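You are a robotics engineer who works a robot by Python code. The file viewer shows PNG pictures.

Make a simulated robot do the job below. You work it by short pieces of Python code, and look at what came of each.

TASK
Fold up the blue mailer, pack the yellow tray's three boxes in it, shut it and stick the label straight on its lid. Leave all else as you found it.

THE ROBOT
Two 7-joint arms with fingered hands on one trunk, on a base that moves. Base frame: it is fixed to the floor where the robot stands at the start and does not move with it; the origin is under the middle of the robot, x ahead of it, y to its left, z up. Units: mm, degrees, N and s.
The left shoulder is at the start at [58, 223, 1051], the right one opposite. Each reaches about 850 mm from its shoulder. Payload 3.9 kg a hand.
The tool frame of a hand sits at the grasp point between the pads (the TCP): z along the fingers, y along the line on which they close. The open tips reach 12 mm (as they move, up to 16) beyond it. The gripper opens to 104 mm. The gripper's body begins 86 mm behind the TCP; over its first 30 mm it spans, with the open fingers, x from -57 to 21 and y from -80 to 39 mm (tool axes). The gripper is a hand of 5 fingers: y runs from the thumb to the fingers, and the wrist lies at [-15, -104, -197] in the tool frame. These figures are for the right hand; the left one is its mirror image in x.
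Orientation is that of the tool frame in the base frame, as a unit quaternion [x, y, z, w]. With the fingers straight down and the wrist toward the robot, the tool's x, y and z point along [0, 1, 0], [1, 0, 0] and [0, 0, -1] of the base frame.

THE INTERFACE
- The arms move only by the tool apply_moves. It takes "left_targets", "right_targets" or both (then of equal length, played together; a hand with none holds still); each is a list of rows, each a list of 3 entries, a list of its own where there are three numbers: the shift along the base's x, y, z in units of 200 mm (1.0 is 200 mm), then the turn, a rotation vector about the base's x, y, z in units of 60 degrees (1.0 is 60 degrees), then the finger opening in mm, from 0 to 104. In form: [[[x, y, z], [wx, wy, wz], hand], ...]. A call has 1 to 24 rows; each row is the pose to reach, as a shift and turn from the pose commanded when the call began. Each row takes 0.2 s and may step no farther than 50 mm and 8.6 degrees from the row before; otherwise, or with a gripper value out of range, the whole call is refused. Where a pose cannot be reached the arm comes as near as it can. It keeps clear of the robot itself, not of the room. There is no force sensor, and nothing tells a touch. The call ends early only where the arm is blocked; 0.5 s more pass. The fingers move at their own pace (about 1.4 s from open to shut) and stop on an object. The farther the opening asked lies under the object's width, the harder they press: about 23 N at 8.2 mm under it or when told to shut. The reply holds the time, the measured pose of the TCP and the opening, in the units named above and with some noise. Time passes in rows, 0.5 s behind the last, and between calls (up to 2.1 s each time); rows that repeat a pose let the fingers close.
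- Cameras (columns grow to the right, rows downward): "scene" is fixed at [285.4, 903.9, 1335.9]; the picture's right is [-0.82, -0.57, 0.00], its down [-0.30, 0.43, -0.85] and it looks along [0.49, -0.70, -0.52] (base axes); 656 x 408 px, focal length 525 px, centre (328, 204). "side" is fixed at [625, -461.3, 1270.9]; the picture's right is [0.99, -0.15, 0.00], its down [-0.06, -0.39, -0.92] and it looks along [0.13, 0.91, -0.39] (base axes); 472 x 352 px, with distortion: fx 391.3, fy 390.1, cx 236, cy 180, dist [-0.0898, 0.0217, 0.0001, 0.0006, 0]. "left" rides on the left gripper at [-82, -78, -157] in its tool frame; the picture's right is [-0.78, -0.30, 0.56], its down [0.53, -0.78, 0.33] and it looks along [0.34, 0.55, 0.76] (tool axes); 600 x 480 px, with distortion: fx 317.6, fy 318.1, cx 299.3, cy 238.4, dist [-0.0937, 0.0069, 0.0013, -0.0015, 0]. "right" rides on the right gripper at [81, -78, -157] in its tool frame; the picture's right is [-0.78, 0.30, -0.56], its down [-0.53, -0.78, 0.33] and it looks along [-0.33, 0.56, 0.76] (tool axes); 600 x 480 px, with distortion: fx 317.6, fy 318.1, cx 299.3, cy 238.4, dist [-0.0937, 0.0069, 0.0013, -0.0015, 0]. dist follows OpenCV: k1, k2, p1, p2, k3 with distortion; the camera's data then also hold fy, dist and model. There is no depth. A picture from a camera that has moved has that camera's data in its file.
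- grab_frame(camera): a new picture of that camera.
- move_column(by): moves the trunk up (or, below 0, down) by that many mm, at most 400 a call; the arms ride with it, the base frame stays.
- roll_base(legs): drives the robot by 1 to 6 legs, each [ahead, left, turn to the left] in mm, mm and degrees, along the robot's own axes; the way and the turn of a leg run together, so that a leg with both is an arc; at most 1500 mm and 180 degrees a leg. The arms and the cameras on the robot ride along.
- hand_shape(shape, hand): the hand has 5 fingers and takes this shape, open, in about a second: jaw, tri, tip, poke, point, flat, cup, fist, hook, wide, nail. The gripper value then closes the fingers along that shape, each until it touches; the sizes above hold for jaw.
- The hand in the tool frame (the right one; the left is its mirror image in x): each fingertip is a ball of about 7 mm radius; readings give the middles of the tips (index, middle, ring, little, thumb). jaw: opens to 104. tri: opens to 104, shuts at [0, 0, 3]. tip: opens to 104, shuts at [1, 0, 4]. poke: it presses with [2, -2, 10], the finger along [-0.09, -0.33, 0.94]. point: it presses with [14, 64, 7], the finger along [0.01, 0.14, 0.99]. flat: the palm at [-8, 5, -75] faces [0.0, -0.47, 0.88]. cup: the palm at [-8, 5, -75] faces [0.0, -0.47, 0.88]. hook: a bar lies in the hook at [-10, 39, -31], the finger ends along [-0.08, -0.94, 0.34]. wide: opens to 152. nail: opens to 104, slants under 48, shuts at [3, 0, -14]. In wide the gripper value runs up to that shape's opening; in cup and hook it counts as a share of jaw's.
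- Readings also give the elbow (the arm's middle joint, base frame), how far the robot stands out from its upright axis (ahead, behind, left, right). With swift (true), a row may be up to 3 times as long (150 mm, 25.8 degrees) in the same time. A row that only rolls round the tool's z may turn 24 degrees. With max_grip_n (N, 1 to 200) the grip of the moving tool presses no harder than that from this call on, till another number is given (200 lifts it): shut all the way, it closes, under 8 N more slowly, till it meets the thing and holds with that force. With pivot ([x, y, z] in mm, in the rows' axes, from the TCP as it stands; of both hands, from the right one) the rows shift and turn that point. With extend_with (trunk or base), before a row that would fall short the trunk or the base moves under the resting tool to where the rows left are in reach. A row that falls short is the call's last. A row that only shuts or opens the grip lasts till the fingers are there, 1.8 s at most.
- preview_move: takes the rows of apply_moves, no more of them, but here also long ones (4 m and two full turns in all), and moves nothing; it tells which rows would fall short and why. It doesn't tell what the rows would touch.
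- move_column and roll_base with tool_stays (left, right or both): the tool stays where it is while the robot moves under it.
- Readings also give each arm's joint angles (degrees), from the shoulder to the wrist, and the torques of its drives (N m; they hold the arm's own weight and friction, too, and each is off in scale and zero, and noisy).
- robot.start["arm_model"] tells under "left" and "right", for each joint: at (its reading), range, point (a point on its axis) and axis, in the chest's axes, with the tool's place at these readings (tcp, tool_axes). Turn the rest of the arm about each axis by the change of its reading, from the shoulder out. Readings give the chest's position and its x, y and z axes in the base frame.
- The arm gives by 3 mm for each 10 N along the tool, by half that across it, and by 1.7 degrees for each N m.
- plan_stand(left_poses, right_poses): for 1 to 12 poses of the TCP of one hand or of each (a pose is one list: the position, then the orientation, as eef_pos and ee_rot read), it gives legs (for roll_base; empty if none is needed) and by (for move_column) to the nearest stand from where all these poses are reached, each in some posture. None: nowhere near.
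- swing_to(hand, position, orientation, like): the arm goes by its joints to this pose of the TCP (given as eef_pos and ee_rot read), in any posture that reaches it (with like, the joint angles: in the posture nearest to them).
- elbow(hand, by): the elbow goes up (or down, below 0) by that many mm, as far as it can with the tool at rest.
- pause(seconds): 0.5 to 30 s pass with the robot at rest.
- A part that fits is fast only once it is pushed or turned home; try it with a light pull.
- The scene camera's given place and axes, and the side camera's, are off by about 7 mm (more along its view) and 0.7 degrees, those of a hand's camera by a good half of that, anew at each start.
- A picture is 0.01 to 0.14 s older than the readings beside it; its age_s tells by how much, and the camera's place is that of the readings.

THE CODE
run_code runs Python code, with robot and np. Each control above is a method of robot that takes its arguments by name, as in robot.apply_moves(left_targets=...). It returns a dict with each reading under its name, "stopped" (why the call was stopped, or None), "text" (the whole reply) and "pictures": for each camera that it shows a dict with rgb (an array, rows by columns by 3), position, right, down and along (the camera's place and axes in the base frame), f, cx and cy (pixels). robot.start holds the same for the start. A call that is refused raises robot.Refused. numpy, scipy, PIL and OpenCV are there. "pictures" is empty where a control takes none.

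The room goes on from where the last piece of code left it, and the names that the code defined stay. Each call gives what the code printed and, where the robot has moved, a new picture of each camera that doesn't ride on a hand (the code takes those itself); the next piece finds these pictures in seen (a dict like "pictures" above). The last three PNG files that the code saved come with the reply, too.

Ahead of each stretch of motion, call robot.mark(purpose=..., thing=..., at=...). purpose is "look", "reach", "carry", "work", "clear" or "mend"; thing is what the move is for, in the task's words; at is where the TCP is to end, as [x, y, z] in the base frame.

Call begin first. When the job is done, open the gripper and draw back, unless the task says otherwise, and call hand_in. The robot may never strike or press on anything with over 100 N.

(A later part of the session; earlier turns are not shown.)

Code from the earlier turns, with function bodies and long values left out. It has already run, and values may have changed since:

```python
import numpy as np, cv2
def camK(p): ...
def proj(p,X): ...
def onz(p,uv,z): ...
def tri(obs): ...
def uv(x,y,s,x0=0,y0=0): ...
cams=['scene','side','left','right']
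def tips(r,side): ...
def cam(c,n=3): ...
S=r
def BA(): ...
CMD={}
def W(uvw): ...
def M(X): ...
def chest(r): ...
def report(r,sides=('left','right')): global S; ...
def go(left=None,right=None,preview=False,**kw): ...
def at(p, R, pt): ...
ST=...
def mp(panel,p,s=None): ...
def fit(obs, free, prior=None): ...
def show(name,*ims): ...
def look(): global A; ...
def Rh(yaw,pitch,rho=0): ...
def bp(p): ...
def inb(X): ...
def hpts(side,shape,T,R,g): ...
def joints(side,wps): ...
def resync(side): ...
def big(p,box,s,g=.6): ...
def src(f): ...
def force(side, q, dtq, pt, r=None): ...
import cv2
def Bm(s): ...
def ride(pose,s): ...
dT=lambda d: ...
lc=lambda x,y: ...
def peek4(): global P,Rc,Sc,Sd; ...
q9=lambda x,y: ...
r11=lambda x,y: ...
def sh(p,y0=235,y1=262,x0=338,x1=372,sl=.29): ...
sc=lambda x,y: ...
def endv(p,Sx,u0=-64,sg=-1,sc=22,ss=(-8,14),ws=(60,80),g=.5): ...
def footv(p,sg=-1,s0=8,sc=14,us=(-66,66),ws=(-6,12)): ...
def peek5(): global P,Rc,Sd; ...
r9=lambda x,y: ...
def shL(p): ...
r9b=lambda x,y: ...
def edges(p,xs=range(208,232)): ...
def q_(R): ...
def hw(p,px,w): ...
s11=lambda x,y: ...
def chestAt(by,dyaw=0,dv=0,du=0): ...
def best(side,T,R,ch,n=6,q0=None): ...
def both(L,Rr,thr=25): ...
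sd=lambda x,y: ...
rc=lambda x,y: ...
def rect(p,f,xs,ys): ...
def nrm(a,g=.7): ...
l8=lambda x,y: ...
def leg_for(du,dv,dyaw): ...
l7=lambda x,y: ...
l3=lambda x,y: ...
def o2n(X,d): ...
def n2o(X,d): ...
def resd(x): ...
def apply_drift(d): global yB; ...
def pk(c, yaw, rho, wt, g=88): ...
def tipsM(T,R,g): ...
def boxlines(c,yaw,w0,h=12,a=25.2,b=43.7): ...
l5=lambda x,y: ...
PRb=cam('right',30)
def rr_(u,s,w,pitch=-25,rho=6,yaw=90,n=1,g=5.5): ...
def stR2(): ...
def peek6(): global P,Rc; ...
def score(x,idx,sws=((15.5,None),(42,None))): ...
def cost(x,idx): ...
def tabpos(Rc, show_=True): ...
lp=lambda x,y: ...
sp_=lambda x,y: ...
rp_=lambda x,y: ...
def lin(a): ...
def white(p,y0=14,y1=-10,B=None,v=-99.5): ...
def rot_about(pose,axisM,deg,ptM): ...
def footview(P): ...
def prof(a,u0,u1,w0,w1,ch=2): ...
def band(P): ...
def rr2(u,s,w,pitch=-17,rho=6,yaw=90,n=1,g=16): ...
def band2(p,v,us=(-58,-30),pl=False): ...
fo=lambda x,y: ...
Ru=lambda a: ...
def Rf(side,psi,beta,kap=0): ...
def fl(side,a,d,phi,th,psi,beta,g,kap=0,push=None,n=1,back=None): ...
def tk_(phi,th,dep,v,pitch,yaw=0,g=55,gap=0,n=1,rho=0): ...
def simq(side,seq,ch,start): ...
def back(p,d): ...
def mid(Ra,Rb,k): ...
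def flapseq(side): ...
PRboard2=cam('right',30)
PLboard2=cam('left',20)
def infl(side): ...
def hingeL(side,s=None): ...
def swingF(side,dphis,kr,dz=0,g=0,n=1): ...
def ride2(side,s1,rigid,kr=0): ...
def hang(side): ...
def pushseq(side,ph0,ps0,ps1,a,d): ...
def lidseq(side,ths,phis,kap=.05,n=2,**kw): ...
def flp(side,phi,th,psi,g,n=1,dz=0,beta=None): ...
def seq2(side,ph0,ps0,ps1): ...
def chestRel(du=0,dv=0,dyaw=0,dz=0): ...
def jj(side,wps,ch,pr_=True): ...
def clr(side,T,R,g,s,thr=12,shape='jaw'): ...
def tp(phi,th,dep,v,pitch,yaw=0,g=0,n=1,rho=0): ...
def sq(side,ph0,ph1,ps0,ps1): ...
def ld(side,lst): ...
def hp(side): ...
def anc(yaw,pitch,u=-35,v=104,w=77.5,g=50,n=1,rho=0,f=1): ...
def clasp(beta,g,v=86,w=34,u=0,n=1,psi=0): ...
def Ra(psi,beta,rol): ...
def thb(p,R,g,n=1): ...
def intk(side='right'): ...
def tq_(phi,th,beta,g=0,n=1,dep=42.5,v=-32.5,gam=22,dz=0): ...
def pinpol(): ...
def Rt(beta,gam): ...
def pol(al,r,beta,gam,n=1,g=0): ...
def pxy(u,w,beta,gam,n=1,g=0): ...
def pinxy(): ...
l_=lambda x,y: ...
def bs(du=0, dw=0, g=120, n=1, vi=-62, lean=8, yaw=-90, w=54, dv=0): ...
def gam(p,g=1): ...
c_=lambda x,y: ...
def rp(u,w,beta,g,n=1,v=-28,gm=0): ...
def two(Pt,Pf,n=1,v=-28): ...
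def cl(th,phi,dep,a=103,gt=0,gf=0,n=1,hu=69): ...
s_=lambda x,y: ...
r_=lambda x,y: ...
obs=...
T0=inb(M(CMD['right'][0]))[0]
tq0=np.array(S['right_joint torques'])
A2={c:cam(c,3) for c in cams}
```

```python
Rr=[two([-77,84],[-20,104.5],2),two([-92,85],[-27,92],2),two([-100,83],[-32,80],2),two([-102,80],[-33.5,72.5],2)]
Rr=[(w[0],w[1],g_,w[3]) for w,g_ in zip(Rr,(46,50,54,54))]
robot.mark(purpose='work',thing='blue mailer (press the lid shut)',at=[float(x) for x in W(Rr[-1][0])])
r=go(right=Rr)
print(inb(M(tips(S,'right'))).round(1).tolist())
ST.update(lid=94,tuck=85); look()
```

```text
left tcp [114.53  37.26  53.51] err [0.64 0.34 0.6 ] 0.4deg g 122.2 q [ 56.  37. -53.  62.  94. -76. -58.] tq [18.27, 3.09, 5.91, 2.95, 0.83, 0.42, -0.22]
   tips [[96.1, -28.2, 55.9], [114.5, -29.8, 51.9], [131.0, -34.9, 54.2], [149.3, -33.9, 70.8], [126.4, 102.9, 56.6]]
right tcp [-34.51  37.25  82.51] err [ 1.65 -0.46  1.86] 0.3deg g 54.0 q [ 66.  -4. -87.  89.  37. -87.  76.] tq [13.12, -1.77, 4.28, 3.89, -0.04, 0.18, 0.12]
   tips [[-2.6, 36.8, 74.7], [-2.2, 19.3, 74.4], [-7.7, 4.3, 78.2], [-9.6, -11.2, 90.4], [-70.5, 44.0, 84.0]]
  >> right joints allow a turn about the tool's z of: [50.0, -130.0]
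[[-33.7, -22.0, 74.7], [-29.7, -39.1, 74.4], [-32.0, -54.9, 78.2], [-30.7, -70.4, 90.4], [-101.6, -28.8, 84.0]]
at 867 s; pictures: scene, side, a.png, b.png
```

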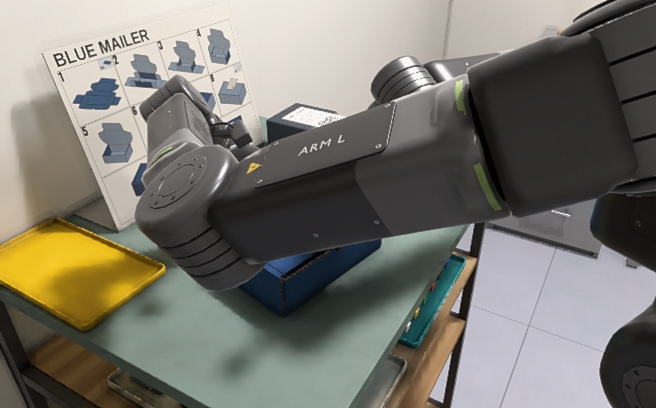

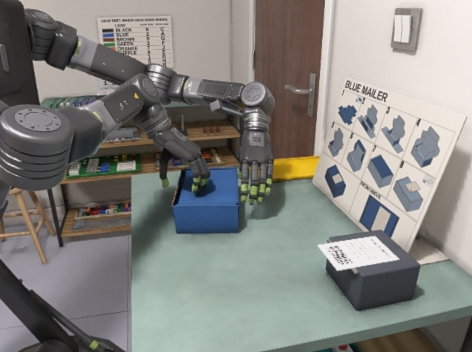

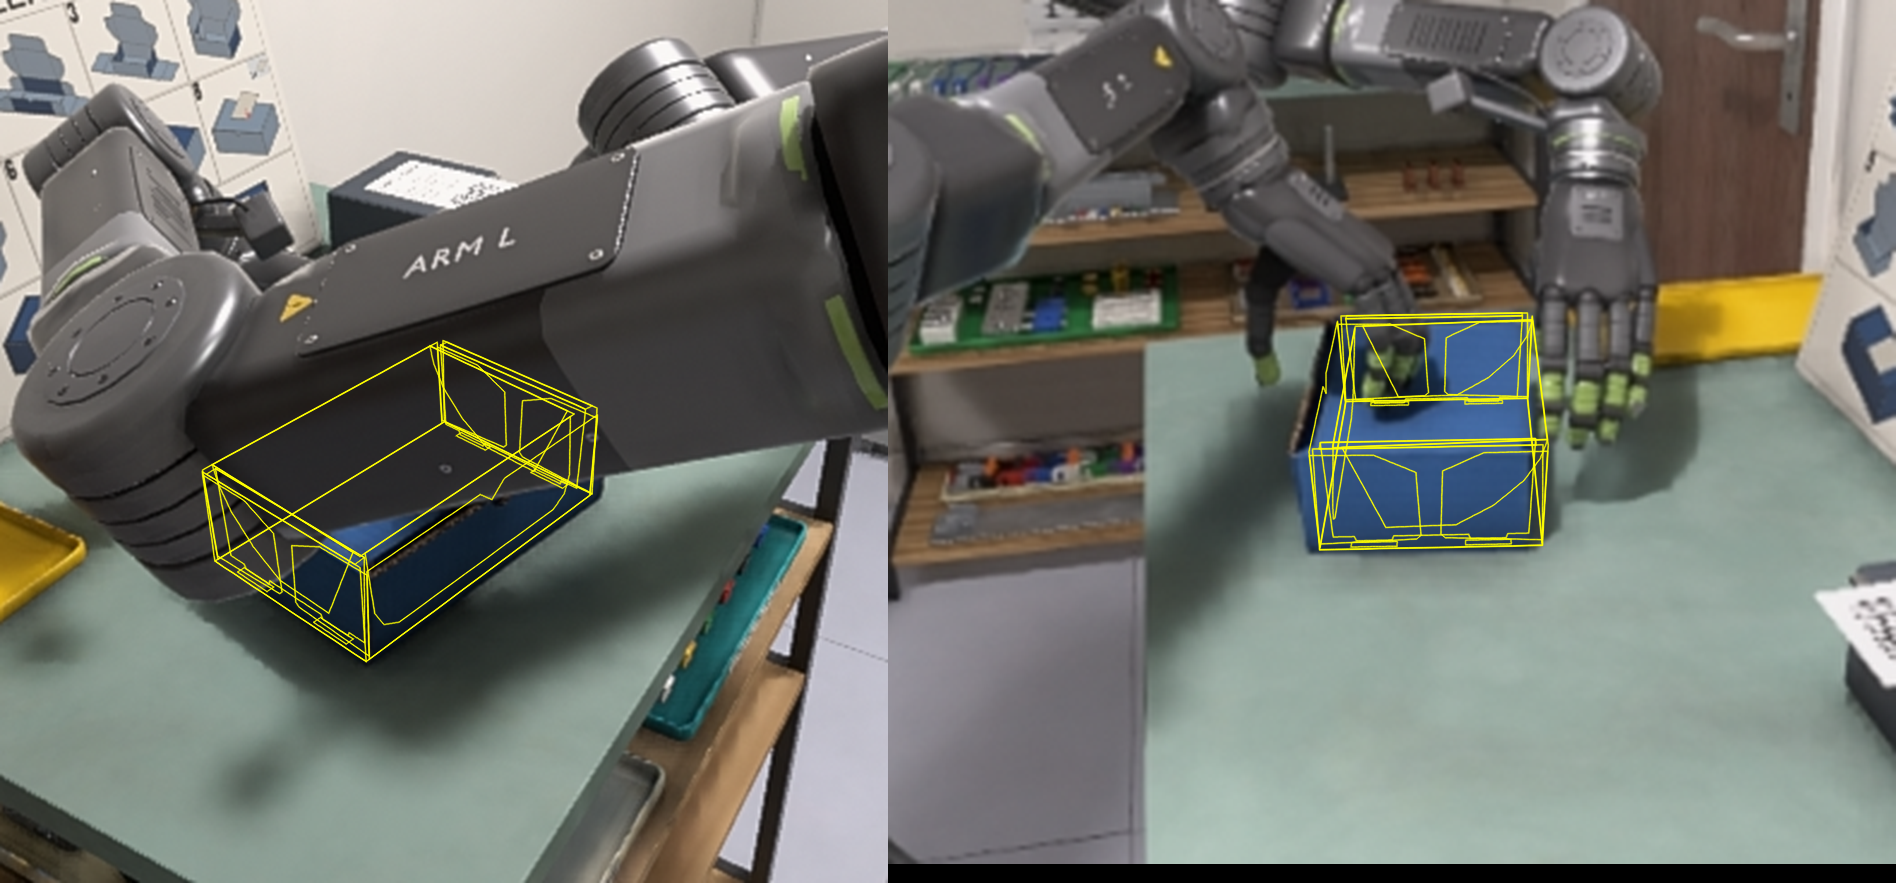

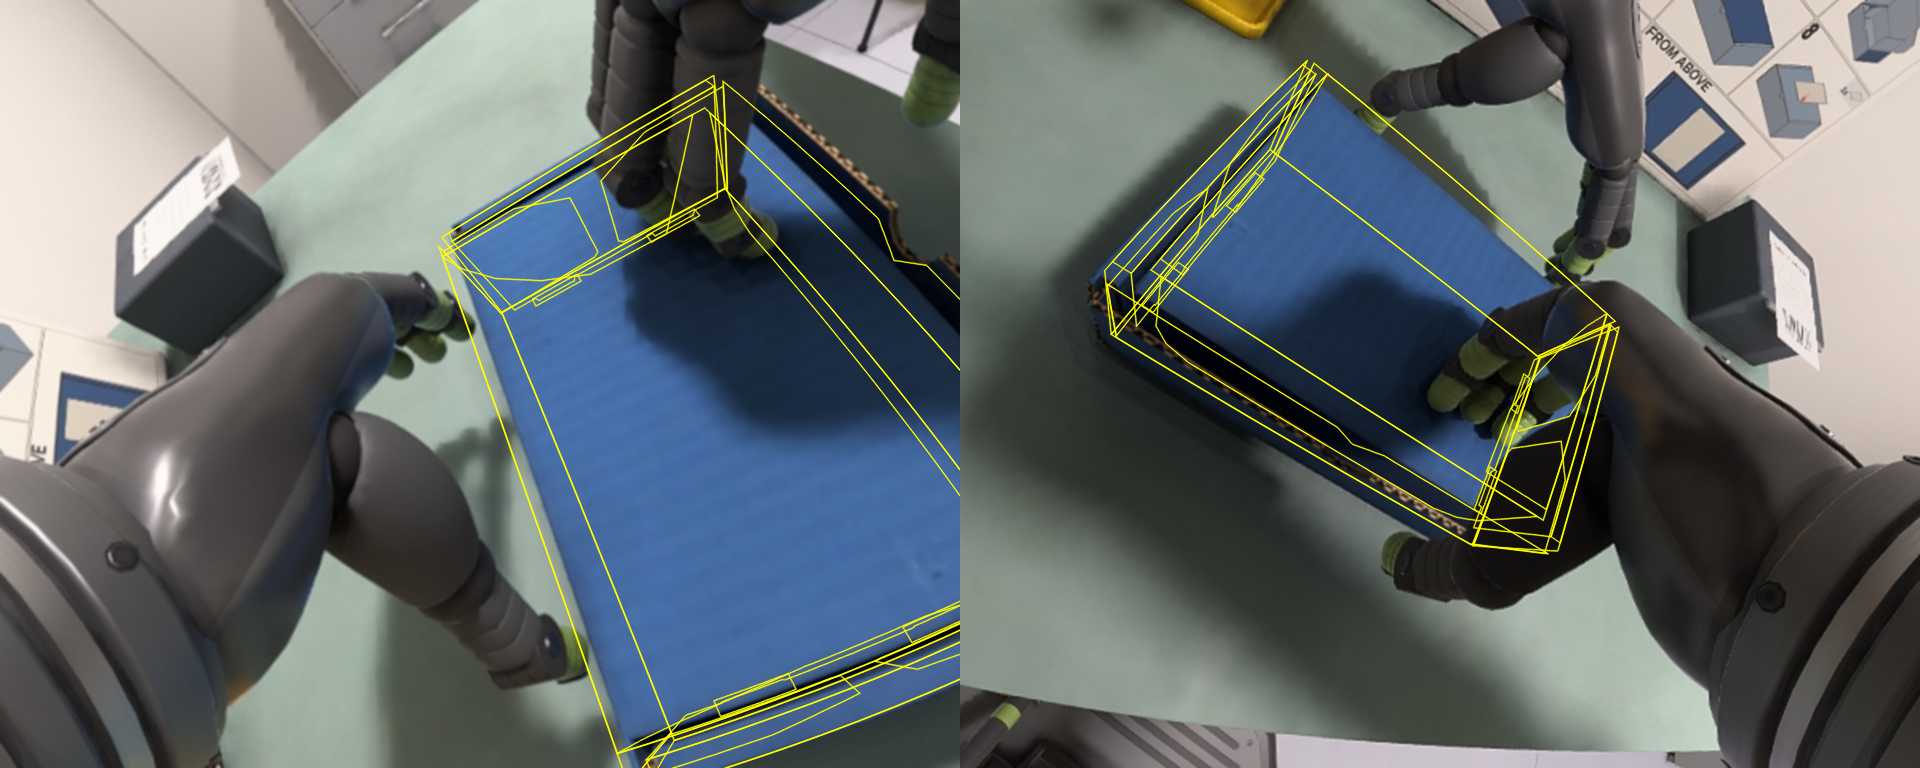

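```python
T0=inb(M(CMD['right'][0]))[0]
robot.mark(purpose='clear',thing='blue mailer (lid)',at=[float(x) for x in W(bp(T0+[0,-6,40]))])
r=go(right=[(bp(T0+[0,0,10]),None,None,1),(bp(T0+[0,-6,40]),None,None,1)])
A2={c:cam(c,4) for c in cams}
show('a.png',big(A2['side'],(150,125,290,245),7,0.6),big(A2['scene'],(230,220,400,330),6,0.6))
show('b.png',big(A2['right'],(60,40,420,400),3,0.45),big(A2['left'],(260,40,600,480),2,0.5))
```

```text
left tcp [114.4   36.87  53.71] err [ 0.51 -0.05  0.8 ] 0.4deg g 122.2 q [ 56.  37. -53.  62.  94. -76. -58.] tq [18.25, 3.97, 5.75, 3.37, 0.85, 0.42, -0.16]
   tips [[95.9, -28.5, 56.1], [114.3, -30.2, 52.1], [130.7, -35.4, 54.5], [149.0, -34.3, 71.0], [126.4, 102.5, 56.8]]
right tcp [-36.35  30.99 120.21] err [ 1.03 -0.85 -0.44] 0.4deg g 53.2 q [ 72.  -3. -86.  92.  43. -89.  77.] tq [14.38, -1.0, 6.43, 3.46, -0.57, 0.1, 0.04]
   tips [[-2.5, 30.0, 111.5], [-6.2, 13.9, 111.9], [-8.5, -2.0, 115.8], [-9.2, -18.4, 127.3], [-70.0, 37.5, 122.3]]
  >> right joints allow a turn about the tool's z of: [60.0, -140.0]
at 868 s; pictures: scene, side, a.png, b.png
```

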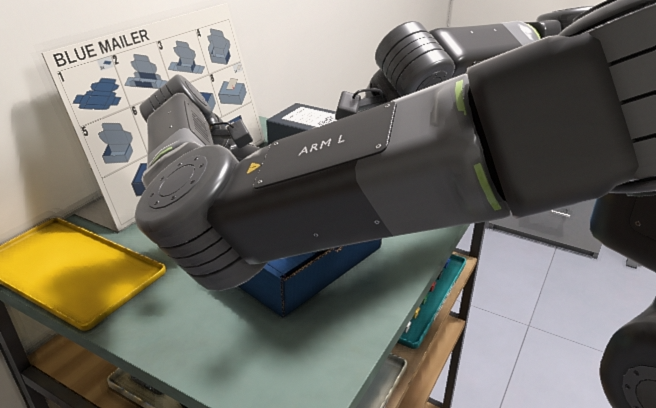

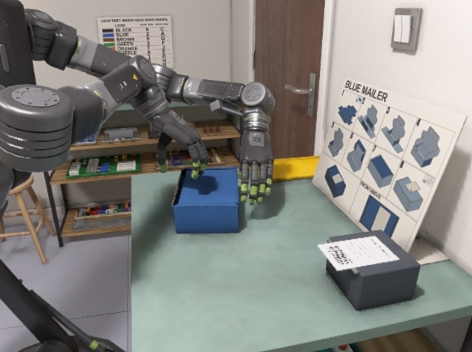

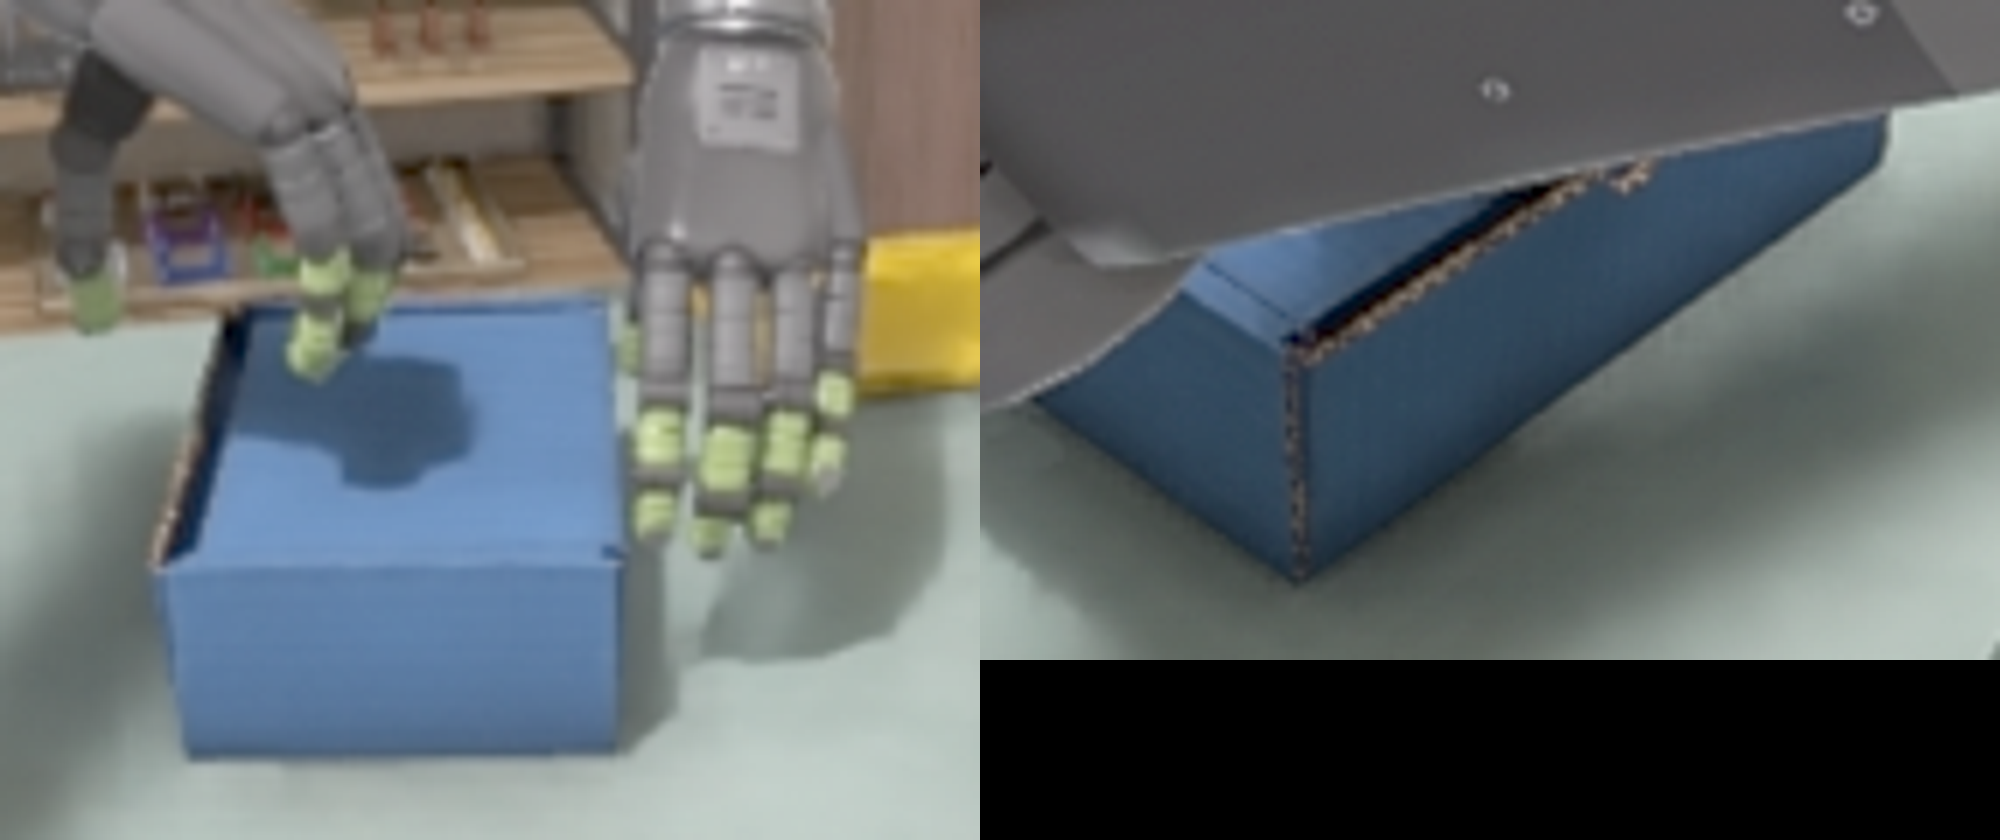

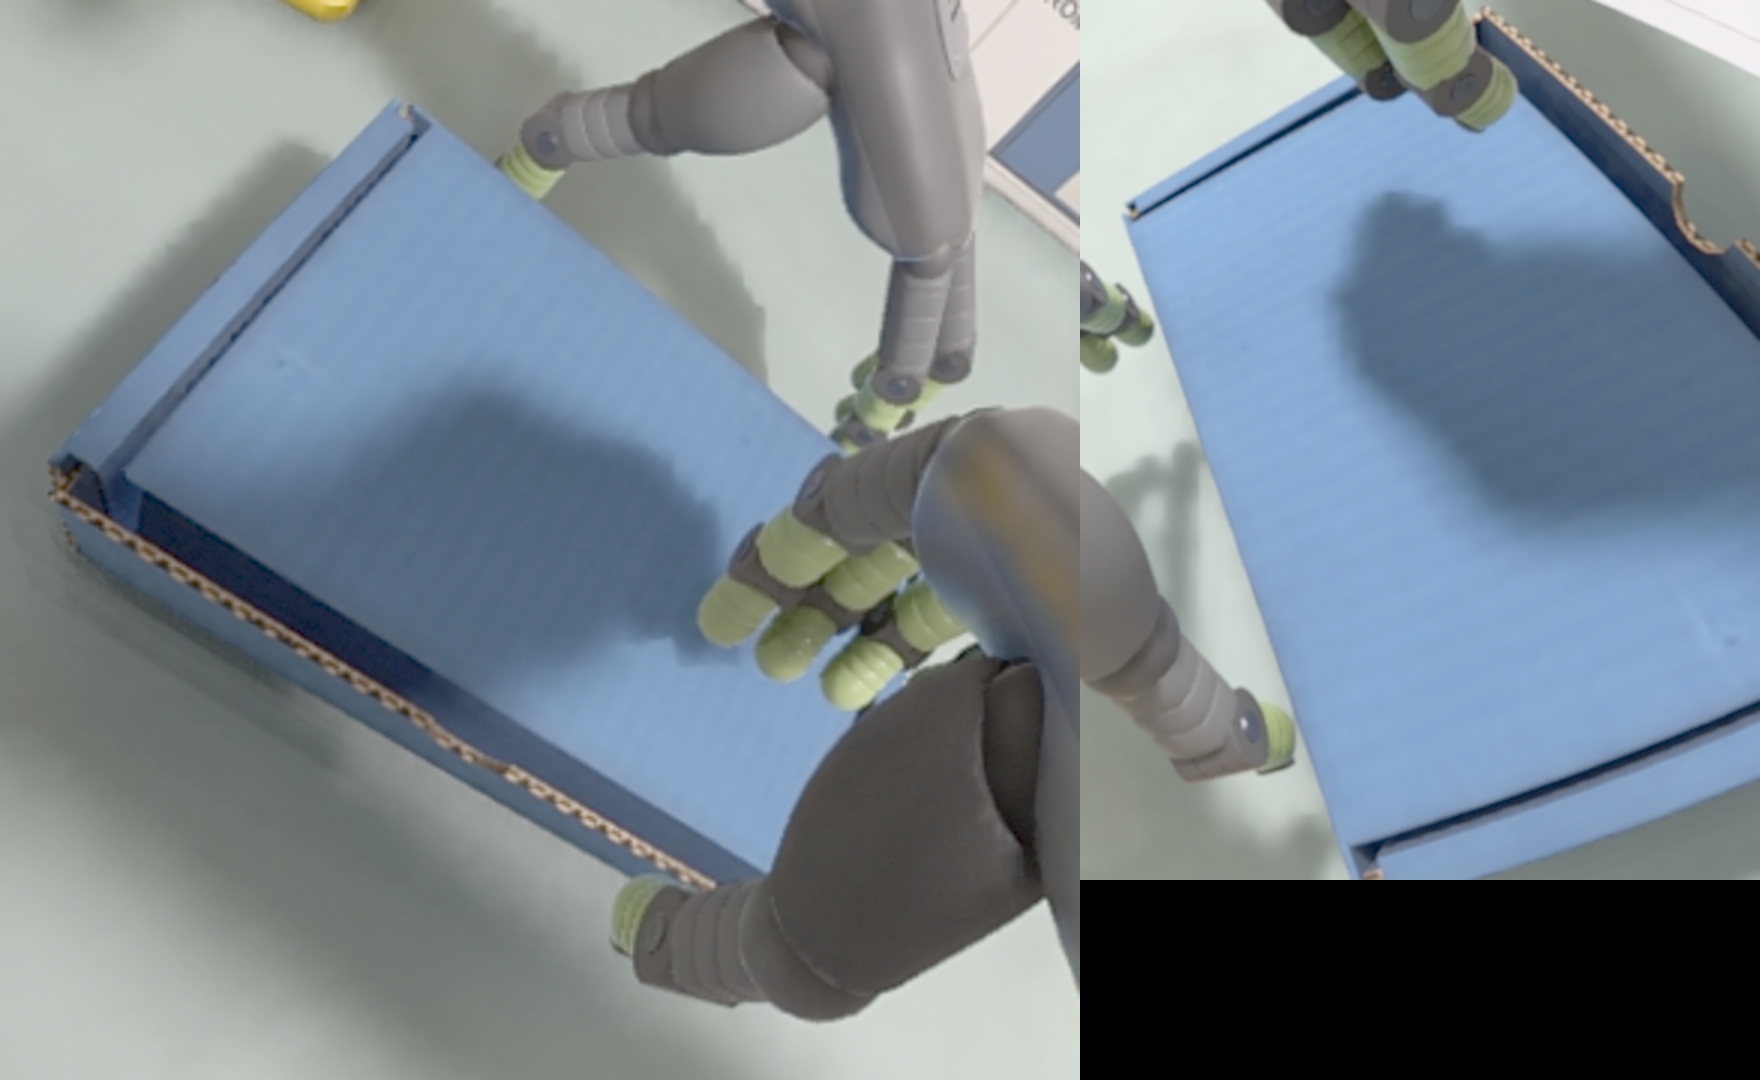

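```python
r_=lambda x,y:uv(x,y,3,60,40); l_=lambda x,y:uv(x-1080,y,2,260,40)
ST.update(u=29,lid=91,tuck=85,back=89,front=85)
obs=[(A2['side'],s_(188,757),'base',(-68,-107,-2)),(A2['side'],s_(617,750),'base',(68,-107,-2)),(A2['side'],s_(155,566),'front',(-134,-104.5,-1)),
     (A2['scene'],c_(1300,583),'base',(-69,106,-2)),(A2['scene'],c_(1878,168),'base',(-69,-105,-2)),(A2['scene'],c_(1307,358),'front',(-134,104.5,-1)),
     (A2['right'],r_(126,472),'lid',(264,98,-2)),(A2['right'],r_(58,497),'front',(-134,104.5,-1)),(A2['right'],r_(78,456),'spL',(-66,179.5,-2)),(A2['right'],r_(412,106),'back',(135.5,104.5,-2)),
     (A2['left'],l_(1124,216),'back',(135.5,-104.5,-2)),(A2['left'],l_(1486,14),'front',(-134,-104.5,-1)),(A2['left'],l_(1380,858),'spL',(66,179.5,-2))]
fit(obs,['u','v','yaw','lid','back','front']); yB=ST['yaw']
print('hinge',inb(mp('lid',(135.5,0,0))),'crease',inb(mp('lid',(264,0,0))),'wall',inb(mp('front',(-134,0,0))))
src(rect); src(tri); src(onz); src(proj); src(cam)
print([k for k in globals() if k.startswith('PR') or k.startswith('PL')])
```

```text
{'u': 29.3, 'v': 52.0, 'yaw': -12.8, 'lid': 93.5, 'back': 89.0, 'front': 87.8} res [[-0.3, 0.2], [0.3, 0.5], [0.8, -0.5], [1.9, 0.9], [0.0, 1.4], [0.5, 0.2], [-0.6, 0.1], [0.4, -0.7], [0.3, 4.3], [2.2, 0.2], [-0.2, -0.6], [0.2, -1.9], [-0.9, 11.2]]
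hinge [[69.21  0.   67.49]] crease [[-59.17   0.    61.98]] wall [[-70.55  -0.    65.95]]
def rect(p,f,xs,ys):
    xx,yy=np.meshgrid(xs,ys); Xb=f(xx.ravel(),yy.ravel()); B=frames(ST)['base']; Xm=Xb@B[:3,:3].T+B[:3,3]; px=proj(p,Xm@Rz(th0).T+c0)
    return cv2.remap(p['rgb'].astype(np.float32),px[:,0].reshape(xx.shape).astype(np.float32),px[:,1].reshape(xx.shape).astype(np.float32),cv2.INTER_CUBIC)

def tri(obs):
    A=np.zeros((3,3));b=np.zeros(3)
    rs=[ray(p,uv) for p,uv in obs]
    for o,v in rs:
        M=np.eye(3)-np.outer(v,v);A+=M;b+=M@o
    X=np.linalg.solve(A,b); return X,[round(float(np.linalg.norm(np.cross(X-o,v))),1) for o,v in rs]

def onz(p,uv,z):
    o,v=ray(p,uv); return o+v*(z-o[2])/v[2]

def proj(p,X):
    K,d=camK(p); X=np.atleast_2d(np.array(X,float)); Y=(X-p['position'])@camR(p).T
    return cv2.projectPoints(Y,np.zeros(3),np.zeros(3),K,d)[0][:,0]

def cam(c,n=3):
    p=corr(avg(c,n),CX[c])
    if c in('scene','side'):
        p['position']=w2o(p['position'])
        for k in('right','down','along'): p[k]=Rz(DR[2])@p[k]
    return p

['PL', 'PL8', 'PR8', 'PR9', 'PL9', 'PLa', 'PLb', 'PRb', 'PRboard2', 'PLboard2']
at 868 s; pictures: none, as the robot has not moved
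```

```python
def und(p,px):
    K,d=camK(p); return cv2.undistortPoints(np.array(px,float).reshape(-1,1,2),K,d).reshape(-1,2)
bx=[uv(x,y,8,130,0) for x,y in((197,338),(682,452),(640,742),(176,636))]; lb=[uv(x,y,8,130,0) for x,y in((402,408),(567,447),(537,697),(376,658))]
Hh=cv2.getPerspectiveTransform(und(PRb,bx).astype(np.float32),np.float32([[-109,70],[109,70],[109,-70],[-109,-70]]))
print(cv2.perspectiveTransform(und(PRb,lb).reshape(-1,1,2),Hh).reshape(-1,2).round(1))
def rectb(p,bx,s=4):
    Hh=cv2.getPerspectiveTransform(np.float32([[-109,70],[109,70],[109,-70],[-109,-70]]),und(p,bx).astype(np.float32))
    xs,ys=np.meshgrid(np.arange(-125,125,1/s),np.arange(100,-90,-1/s)); q=cv2.perspectiveTransform(np.c_[xs.ravel(),ys.ravel()].reshape(-1,1,2),Hh).reshape(-1,2)
    K,d=camK(p); px=cv2.projectPoints(np.c_[q,np.ones(len(q))],np.zeros(3),np.zeros(3),K,d)[0][:,0]
    return cv2.remap(gam(p,.7),px[:,0].reshape(xs.shape).astype(np.float32),px[:,1].reshape(xs.shape).astype(np.float32),cv2.INTER_CUBIC)
show('a.png',rectb(PRb,bx),big(PRb,(0,0,400,240),2,.8))
show('b.png',big(PRboard2,(0,0,600,480),1,.8),big(PLboard2,(0,0,600,480),1,.8),big(A2['side'],(300,190,440,320),5,.9))
```

```text
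[[-16.1  59.6]
 [ 58.3  59.7]
 [ 59.1 -59.9]
 [-16.4 -59.1]]
at 868 s; pictures: a.png, b.png
```

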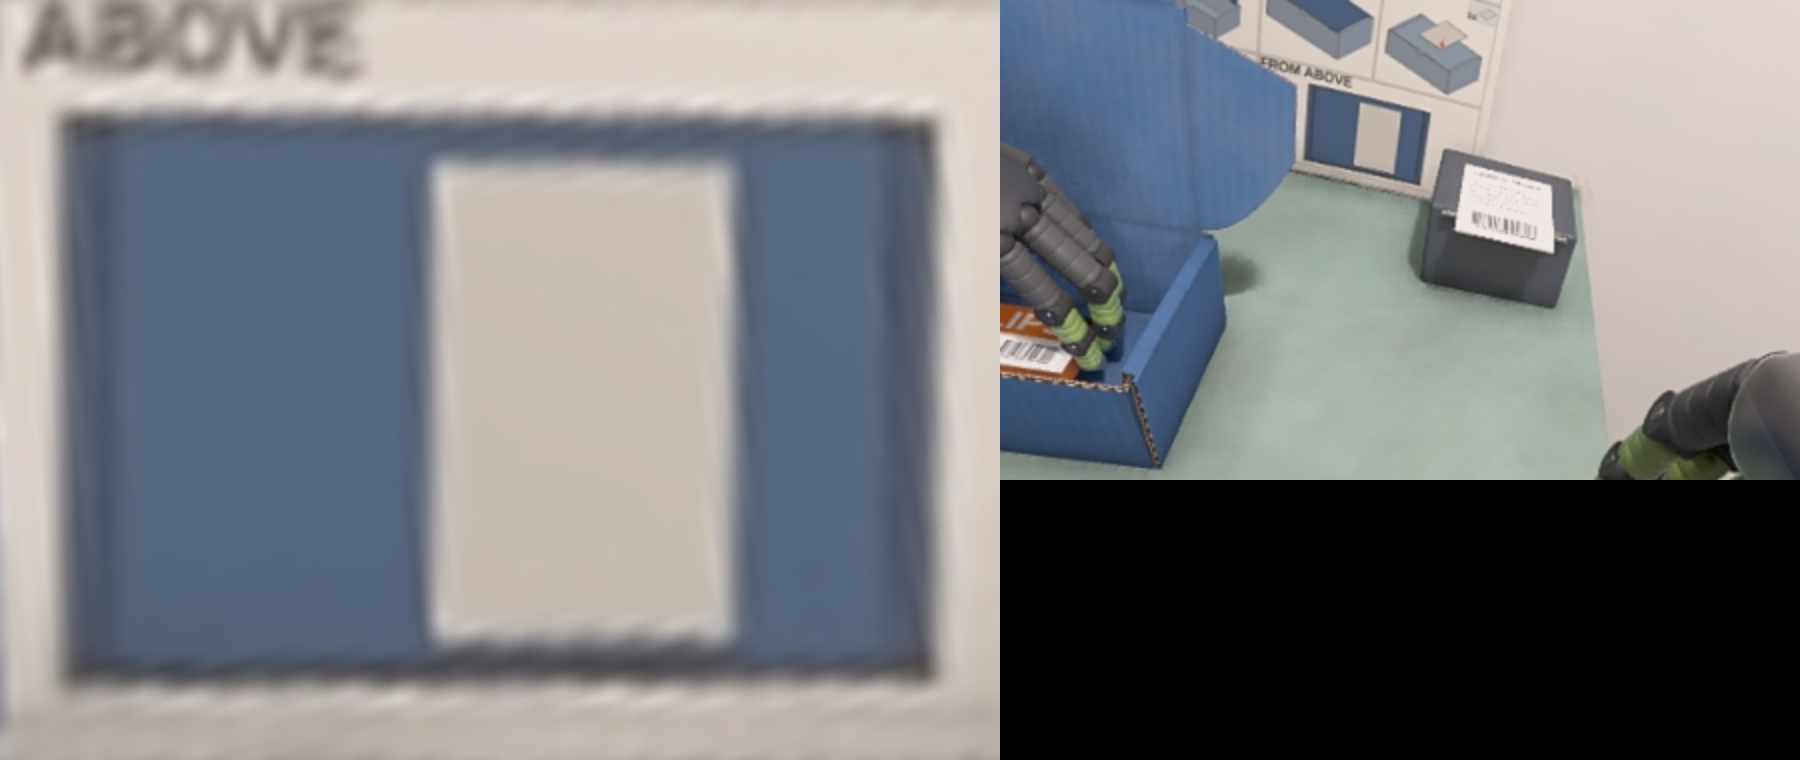

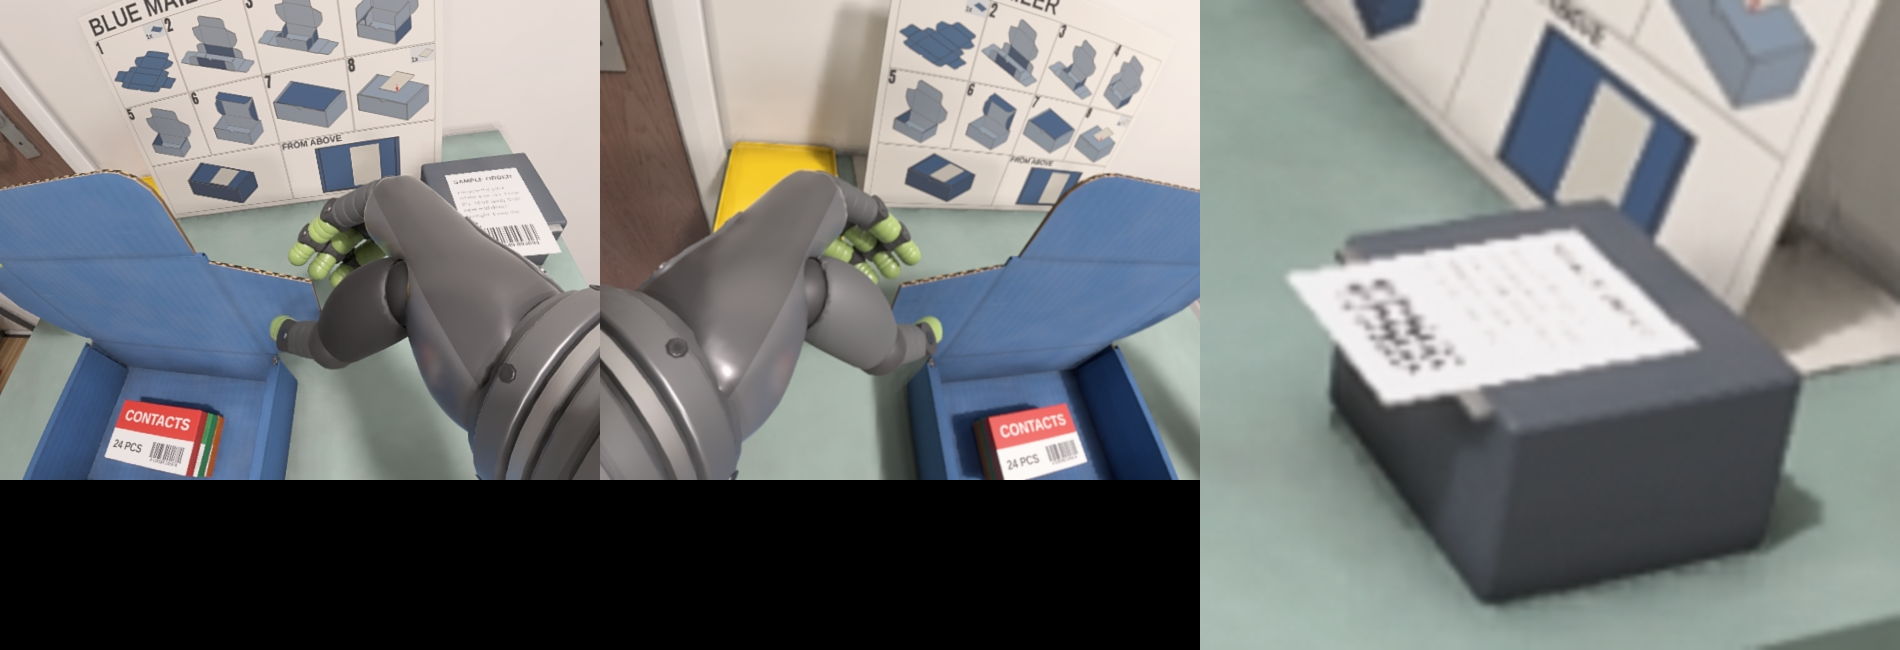

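```python
show('a.png',big(A2['side'],(305,215,435,315),8,1),big(A2['left'],(55,70,195,230),6,1))
show('b.png',big(A2['right'],(440,110,580,260),6,1),big(A2['scene'],(255,90,355,170),8,1))
```

```text
at 868 s; pictures: a.png, b.png
```

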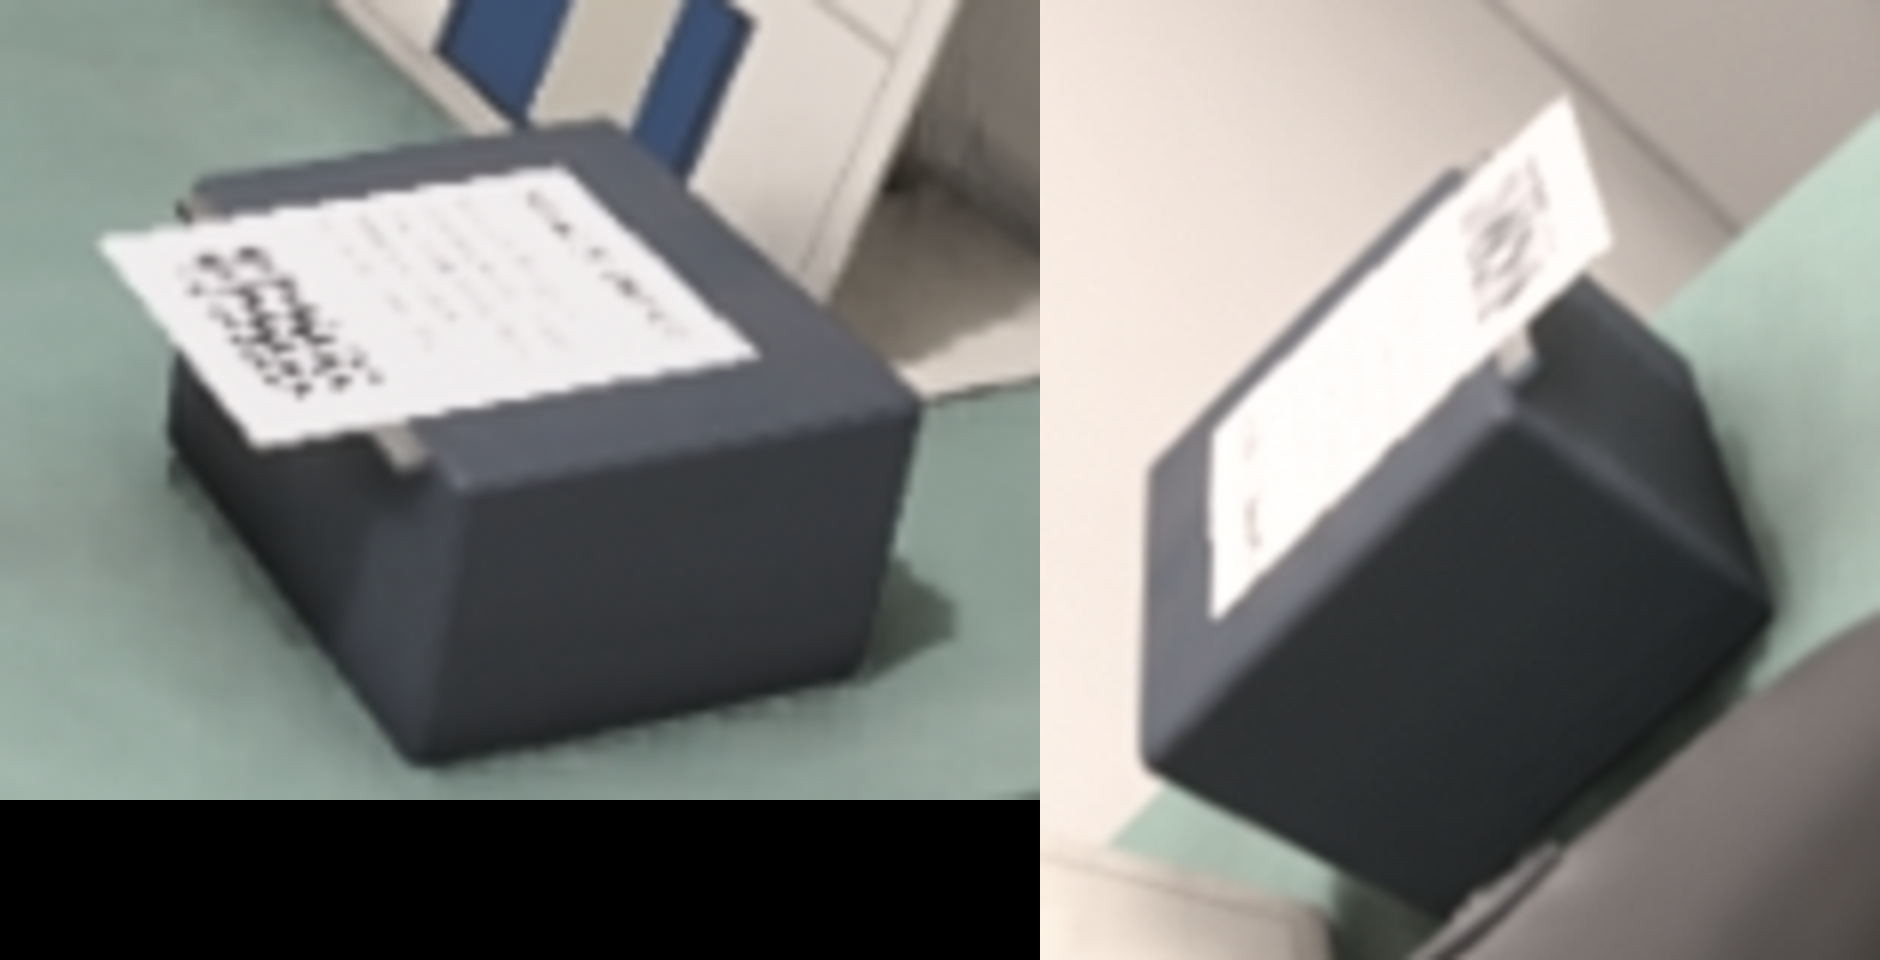

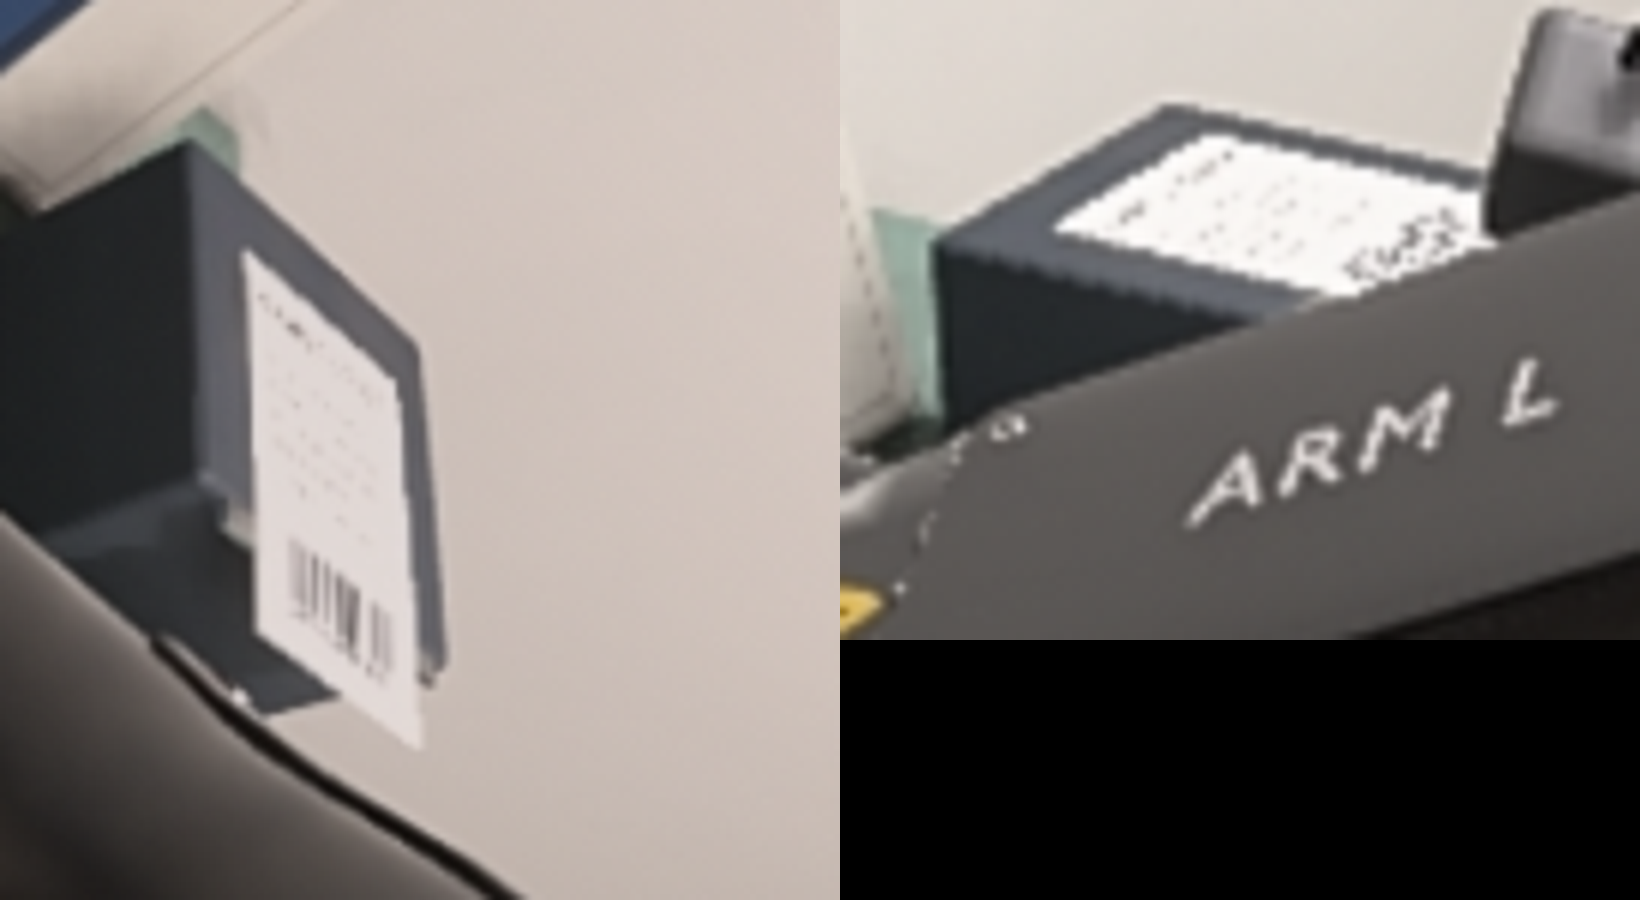

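```python
sd=lambda x,y:uv(x,y,8,305,215); lf=lambda x,y:uv(x-1040,y,6,55,70); rg=lambda x,y:uv(x,y,6,440,110); sc=lambda x,y:uv(x-840,y,8,255,90)
LC={'FL':[(A2['side'],sd(96,241)),(A2['left'],lf(1615,242)),(A2['right'],rg(256,632))],
    'FR':[(A2['side'],sd(256,448)),(A2['left'],lf(1566,92)),(A2['right'],rg(423,753))],
    'BL':[(A2['side'],sd(561,165)),(A2['left'],lf(1214,623)),(A2['right'],rg(243,247)),(A2['scene'],sc(1050,228))],
    'BR':[(A2['side'],sd(764,357)),(A2['left'],lf(1212,432)),(A2['right'],rg(397,383)),(A2['scene'],sc(1207,133))],
    'bar':[(A2['side'],sd(178,205)),(A2['left'],lf(1538,358)),(A2['right'],rg(220,528))]}
LP={}
for k,o in LC.items():
    X,e=tri(o); LP[k]=M(X); print(k,LP[k].round(1),e)
d=(LP['BL']+LP['BR']-LP['FL']-LP['FR'])/2; print('yaw',np.degrees(np.arctan2(d[1],d[0])),np.linalg.norm(d),np.linalg.norm(LP['FL']-LP['FR']))
def Rl(yaw,beta,rho=0): return Rh(yaw,90-beta,rho)
for b_ in(24,28,32):
    R=Rl(0,b_); T=at([178,-296,73.5],R,[0,0,3]); X,r_,n_=hpts('right','jaw',T,R,30); j=(X[:,2]-r_).argmin(); print(b_,(X[j,2]-r_[j]+2).round(),n_[j],best('right',T,R,chestRel()))
```

```text
FL [ 165.3 -260.    72.1] [1.2, 0.2, 1.1]
FR [ 164.8 -337.2   72.6] [1.8, 0.3, 1.6]
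BL [ 279.5 -260.7   73.3] [0.3, 0.4, 1.8, 1.6]
BR [ 279.2 -338.6   73.4] [0.8, 0.5, 2.5, 1.8]
bar [ 189.9 -249.2   70.4] [0.6, 0.3, 0.6]
yaw -0.5045831192183583 114.37531931230862 77.29115207186913
24 10.0 wrist (np.float64(6.3), [51, -4, -19, 15, -12, 41, 23], [-287.0, -223.0, 236.0])
28 26.0 wrist (np.float64(0.0), [54, 0, -51, 15, 23, 38, 19], [-302.0, -238.0, 223.0])
32 41.0 wrist (np.float64(0.0), [51, 4, -49, 27, 21, 27, 19], [-320.0, -255.0, 211.0])
at 868 s; pictures: none, as the robot has not moved
```

```python
RL=Rl(-0.5,27); TL=at([180,-299,72.8],RL,[0,0,3]); Rc0=CMD['right'][1]
pre=(TL+[-40,0,6],RL,30,4)
Rr=[([20,-130,135],mid(Rc0,RL,.5),50,5),pre]
go(right=Rr+[(TL,RL,26,2)],preview=True); joints('right',Rr+[(TL,RL,26,2)])
for dz in(-60,-120):
    ch=chestAt(60+dz,-26.7,70,25); c1=chestAt(60,-26.7,70,25); ch=(ch[0]+chest(S)[0]-c1[0],ch[1]); print(dz,best('right',TL,RL,ch),best('left',M(CMD['left'][0]),CMD['left'][1],ch))
```

```text
12 rows: right hand would fall short: row 11, 12 (row 11: joint 7 at its end (1 is at the shoulder); short by 13.0 mm and 0.0 degrees; another posture of the arm reaches the last pose; with extend_with the robot looks for a place from which the rows are in reach)
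right fingertips at the last pose, as now bent (base frame): [[887.0, 48.0, 925.0], [888.0, 31.0, 925.0], [886.0, 15.0, 927.0], [877.0, -1.0, 934.0], [855.0, 40.0, 864.0]]
0 [77, 2, -92, 97, 40, -82, 82] 0.0 [-264. -270.  330.]
1 [71, 8, -88, 101, 28, -81, 78] 0.0 [-288. -296.  300.]
2 [63, 13, -81, 104, 17, -78, 71] 0.0 [-320. -313.  261.]
3 [54, 17, -73, 106, 7, -71, 64] 0.0 [-356. -321.  224.]
4 [47, 21, -66, 106, 0, -62, 59] 0.0 [-389. -325.  198.]
5 [41, 22, -61, 100, -7, -48, 57] 0.0 [-411. -322.  181.]
6 [37, 22, -55, 92, -16, -33, 60] 0.0 [-424. -314.  168.]
7 [33, 18, -46, 81, -29, -17, 65] 0.0 [-426. -291.  151.]
8 [30, 7, -27, 66, -37, 5, 56] 0.0 [-409. -238.  133.]
9 [37, 3, -22, 44, -16, 26, 32] 0.0 [-368. -236.  158.]
10 [44, 3, -31, 32, 1, 30, 23] 0.0 [-340. -244.  184.]
11 [55, -4, -39, 8, 9, 42, 22] 2.2 [-288. -225.  235.]
-60 (np.float64(0.0), [62, 18, -85, 52, -92, -33, 162], [-325.0, -340.0, 186.0]) (np.float64(0.0), [62, 43, -56, 73, 99, -77, -51], [-38.0, 348.0, 231.0])
-120 (np.float64(0.0), [49, 17, -44, 71, -90, -7, 128], [-348.0, -327.0, 58.0]) (np.float64(0.0), [72, 49, -58, 82, 104, -79, -43], [-16.0, 362.0, 198.0])
at 868 s; pictures: scene, side
```

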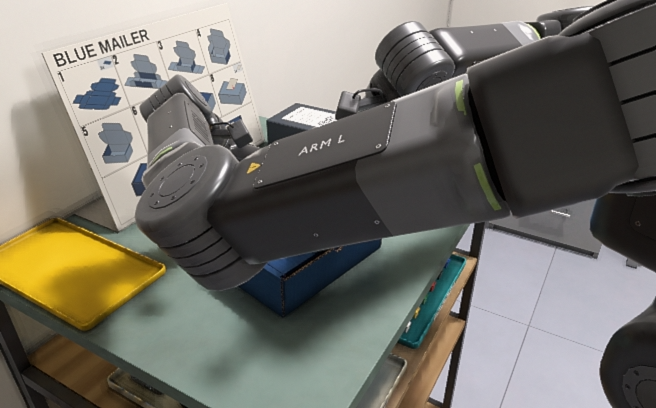

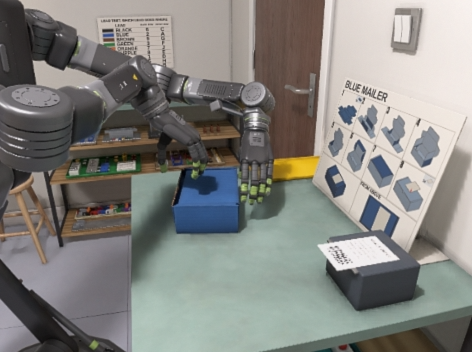

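```python
robot.mark(purpose='reach',thing='label',at=[float(x) for x in W(TL)])
r=robot.move_column(by=-70,tool_stays='both'); report(r); resync('left'); resync('right')
print(M(CMD['left'][0]),M(CMD['right'][0]),S['right_elbow'])
Rc0=CMD['right'][1]
Rr=[([20,-130,135],mid(Rc0,RL,.5),50,5),pre]
go(right=Rr+[(TL,RL,26,2)],preview=True); joints('right',Rr+[(TL,RL,26,2)])
```

```text
left tcp [114.09  37.9   56.01] err [0.19 0.98 3.1 ] 0.4deg g 122.2 q [ 62.  41. -52.  72.  96. -80. -50.] tq [17.47, 2.85, 6.14, 2.26, 0.75, 0.58, -0.25]
   tips [[95.7, -27.5, 58.4], [113.0, -31.1, 54.4], [130.6, -34.3, 56.8], [148.8, -33.2, 73.4], [125.9, 103.5, 59.1]]
right tcp [-37.4   31.58 121.81] err [-0.02 -0.26  1.16] 0.4deg g 53.2 q [ 80.  -4. -80.  96.  48. -97.  77.] tq [14.13, -0.01, 5.78, 2.21, -0.61, 0.35, 0.14]
   tips [[-3.6, 30.6, 113.1], [-7.3, 14.4, 113.5], [-9.6, -1.4, 117.4], [-10.3, -17.8, 128.9], [-71.1, 38.1, 123.9]]
[113.35  37.51  54.11] [-37.3   32.44 120.56] [450.5, 64.5, 1090.5]
12 rows: every row is in reach
right fingertips at the last pose, as now bent (base frame): [[887.0, 48.0, 925.0], [888.0, 31.0, 925.0], [886.0, 15.0, 927.0], [877.0, -1.0, 934.0], [855.0, 40.0, 864.0]]
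0 [94, 2, -95, 101, 54, -81, 87] 0.0 [-243. -278.  346.]
1 [90, 8, -93, 106, 43, -81, 85] 0.0 [-260. -309.  322.]
2 [83, 14, -88, 110, 31, -80, 80] 0.0 [-284. -335.  284.]
3 [73, 20, -81, 112, 20, -77, 73] 0.0 [-315. -353.  237.]
4 [63, 24, -72, 113, 10, -71, 65] 0.0 [-349. -361.  193.]
5 [54, 25, -65, 108, 2, -58, 60] 0.0 [-380. -357.  155.]
6 [47, 26, -59, 102, -6, -44, 58] 0.0 [-401. -350.  132.]
7 [42, 24, -52, 93, -15, -28, 60] 0.0 [-411. -336.  112.]
8 [38, 18, -41, 81, -28, -11, 63] 0.0 [-409. -305.   89.]
9 [36, 9, -25, 65, -29, 10, 50] 0.0 [-385. -261.   78.]
10 [40, 7, -26, 58, -20, 13, 41] 0.0 [-364. -259.   90.]
11 [45, 5, -29, 50, -8, 16, 31] 0.0 [-342. -259.  107.]
at 870 s; pictures: scene, side
```

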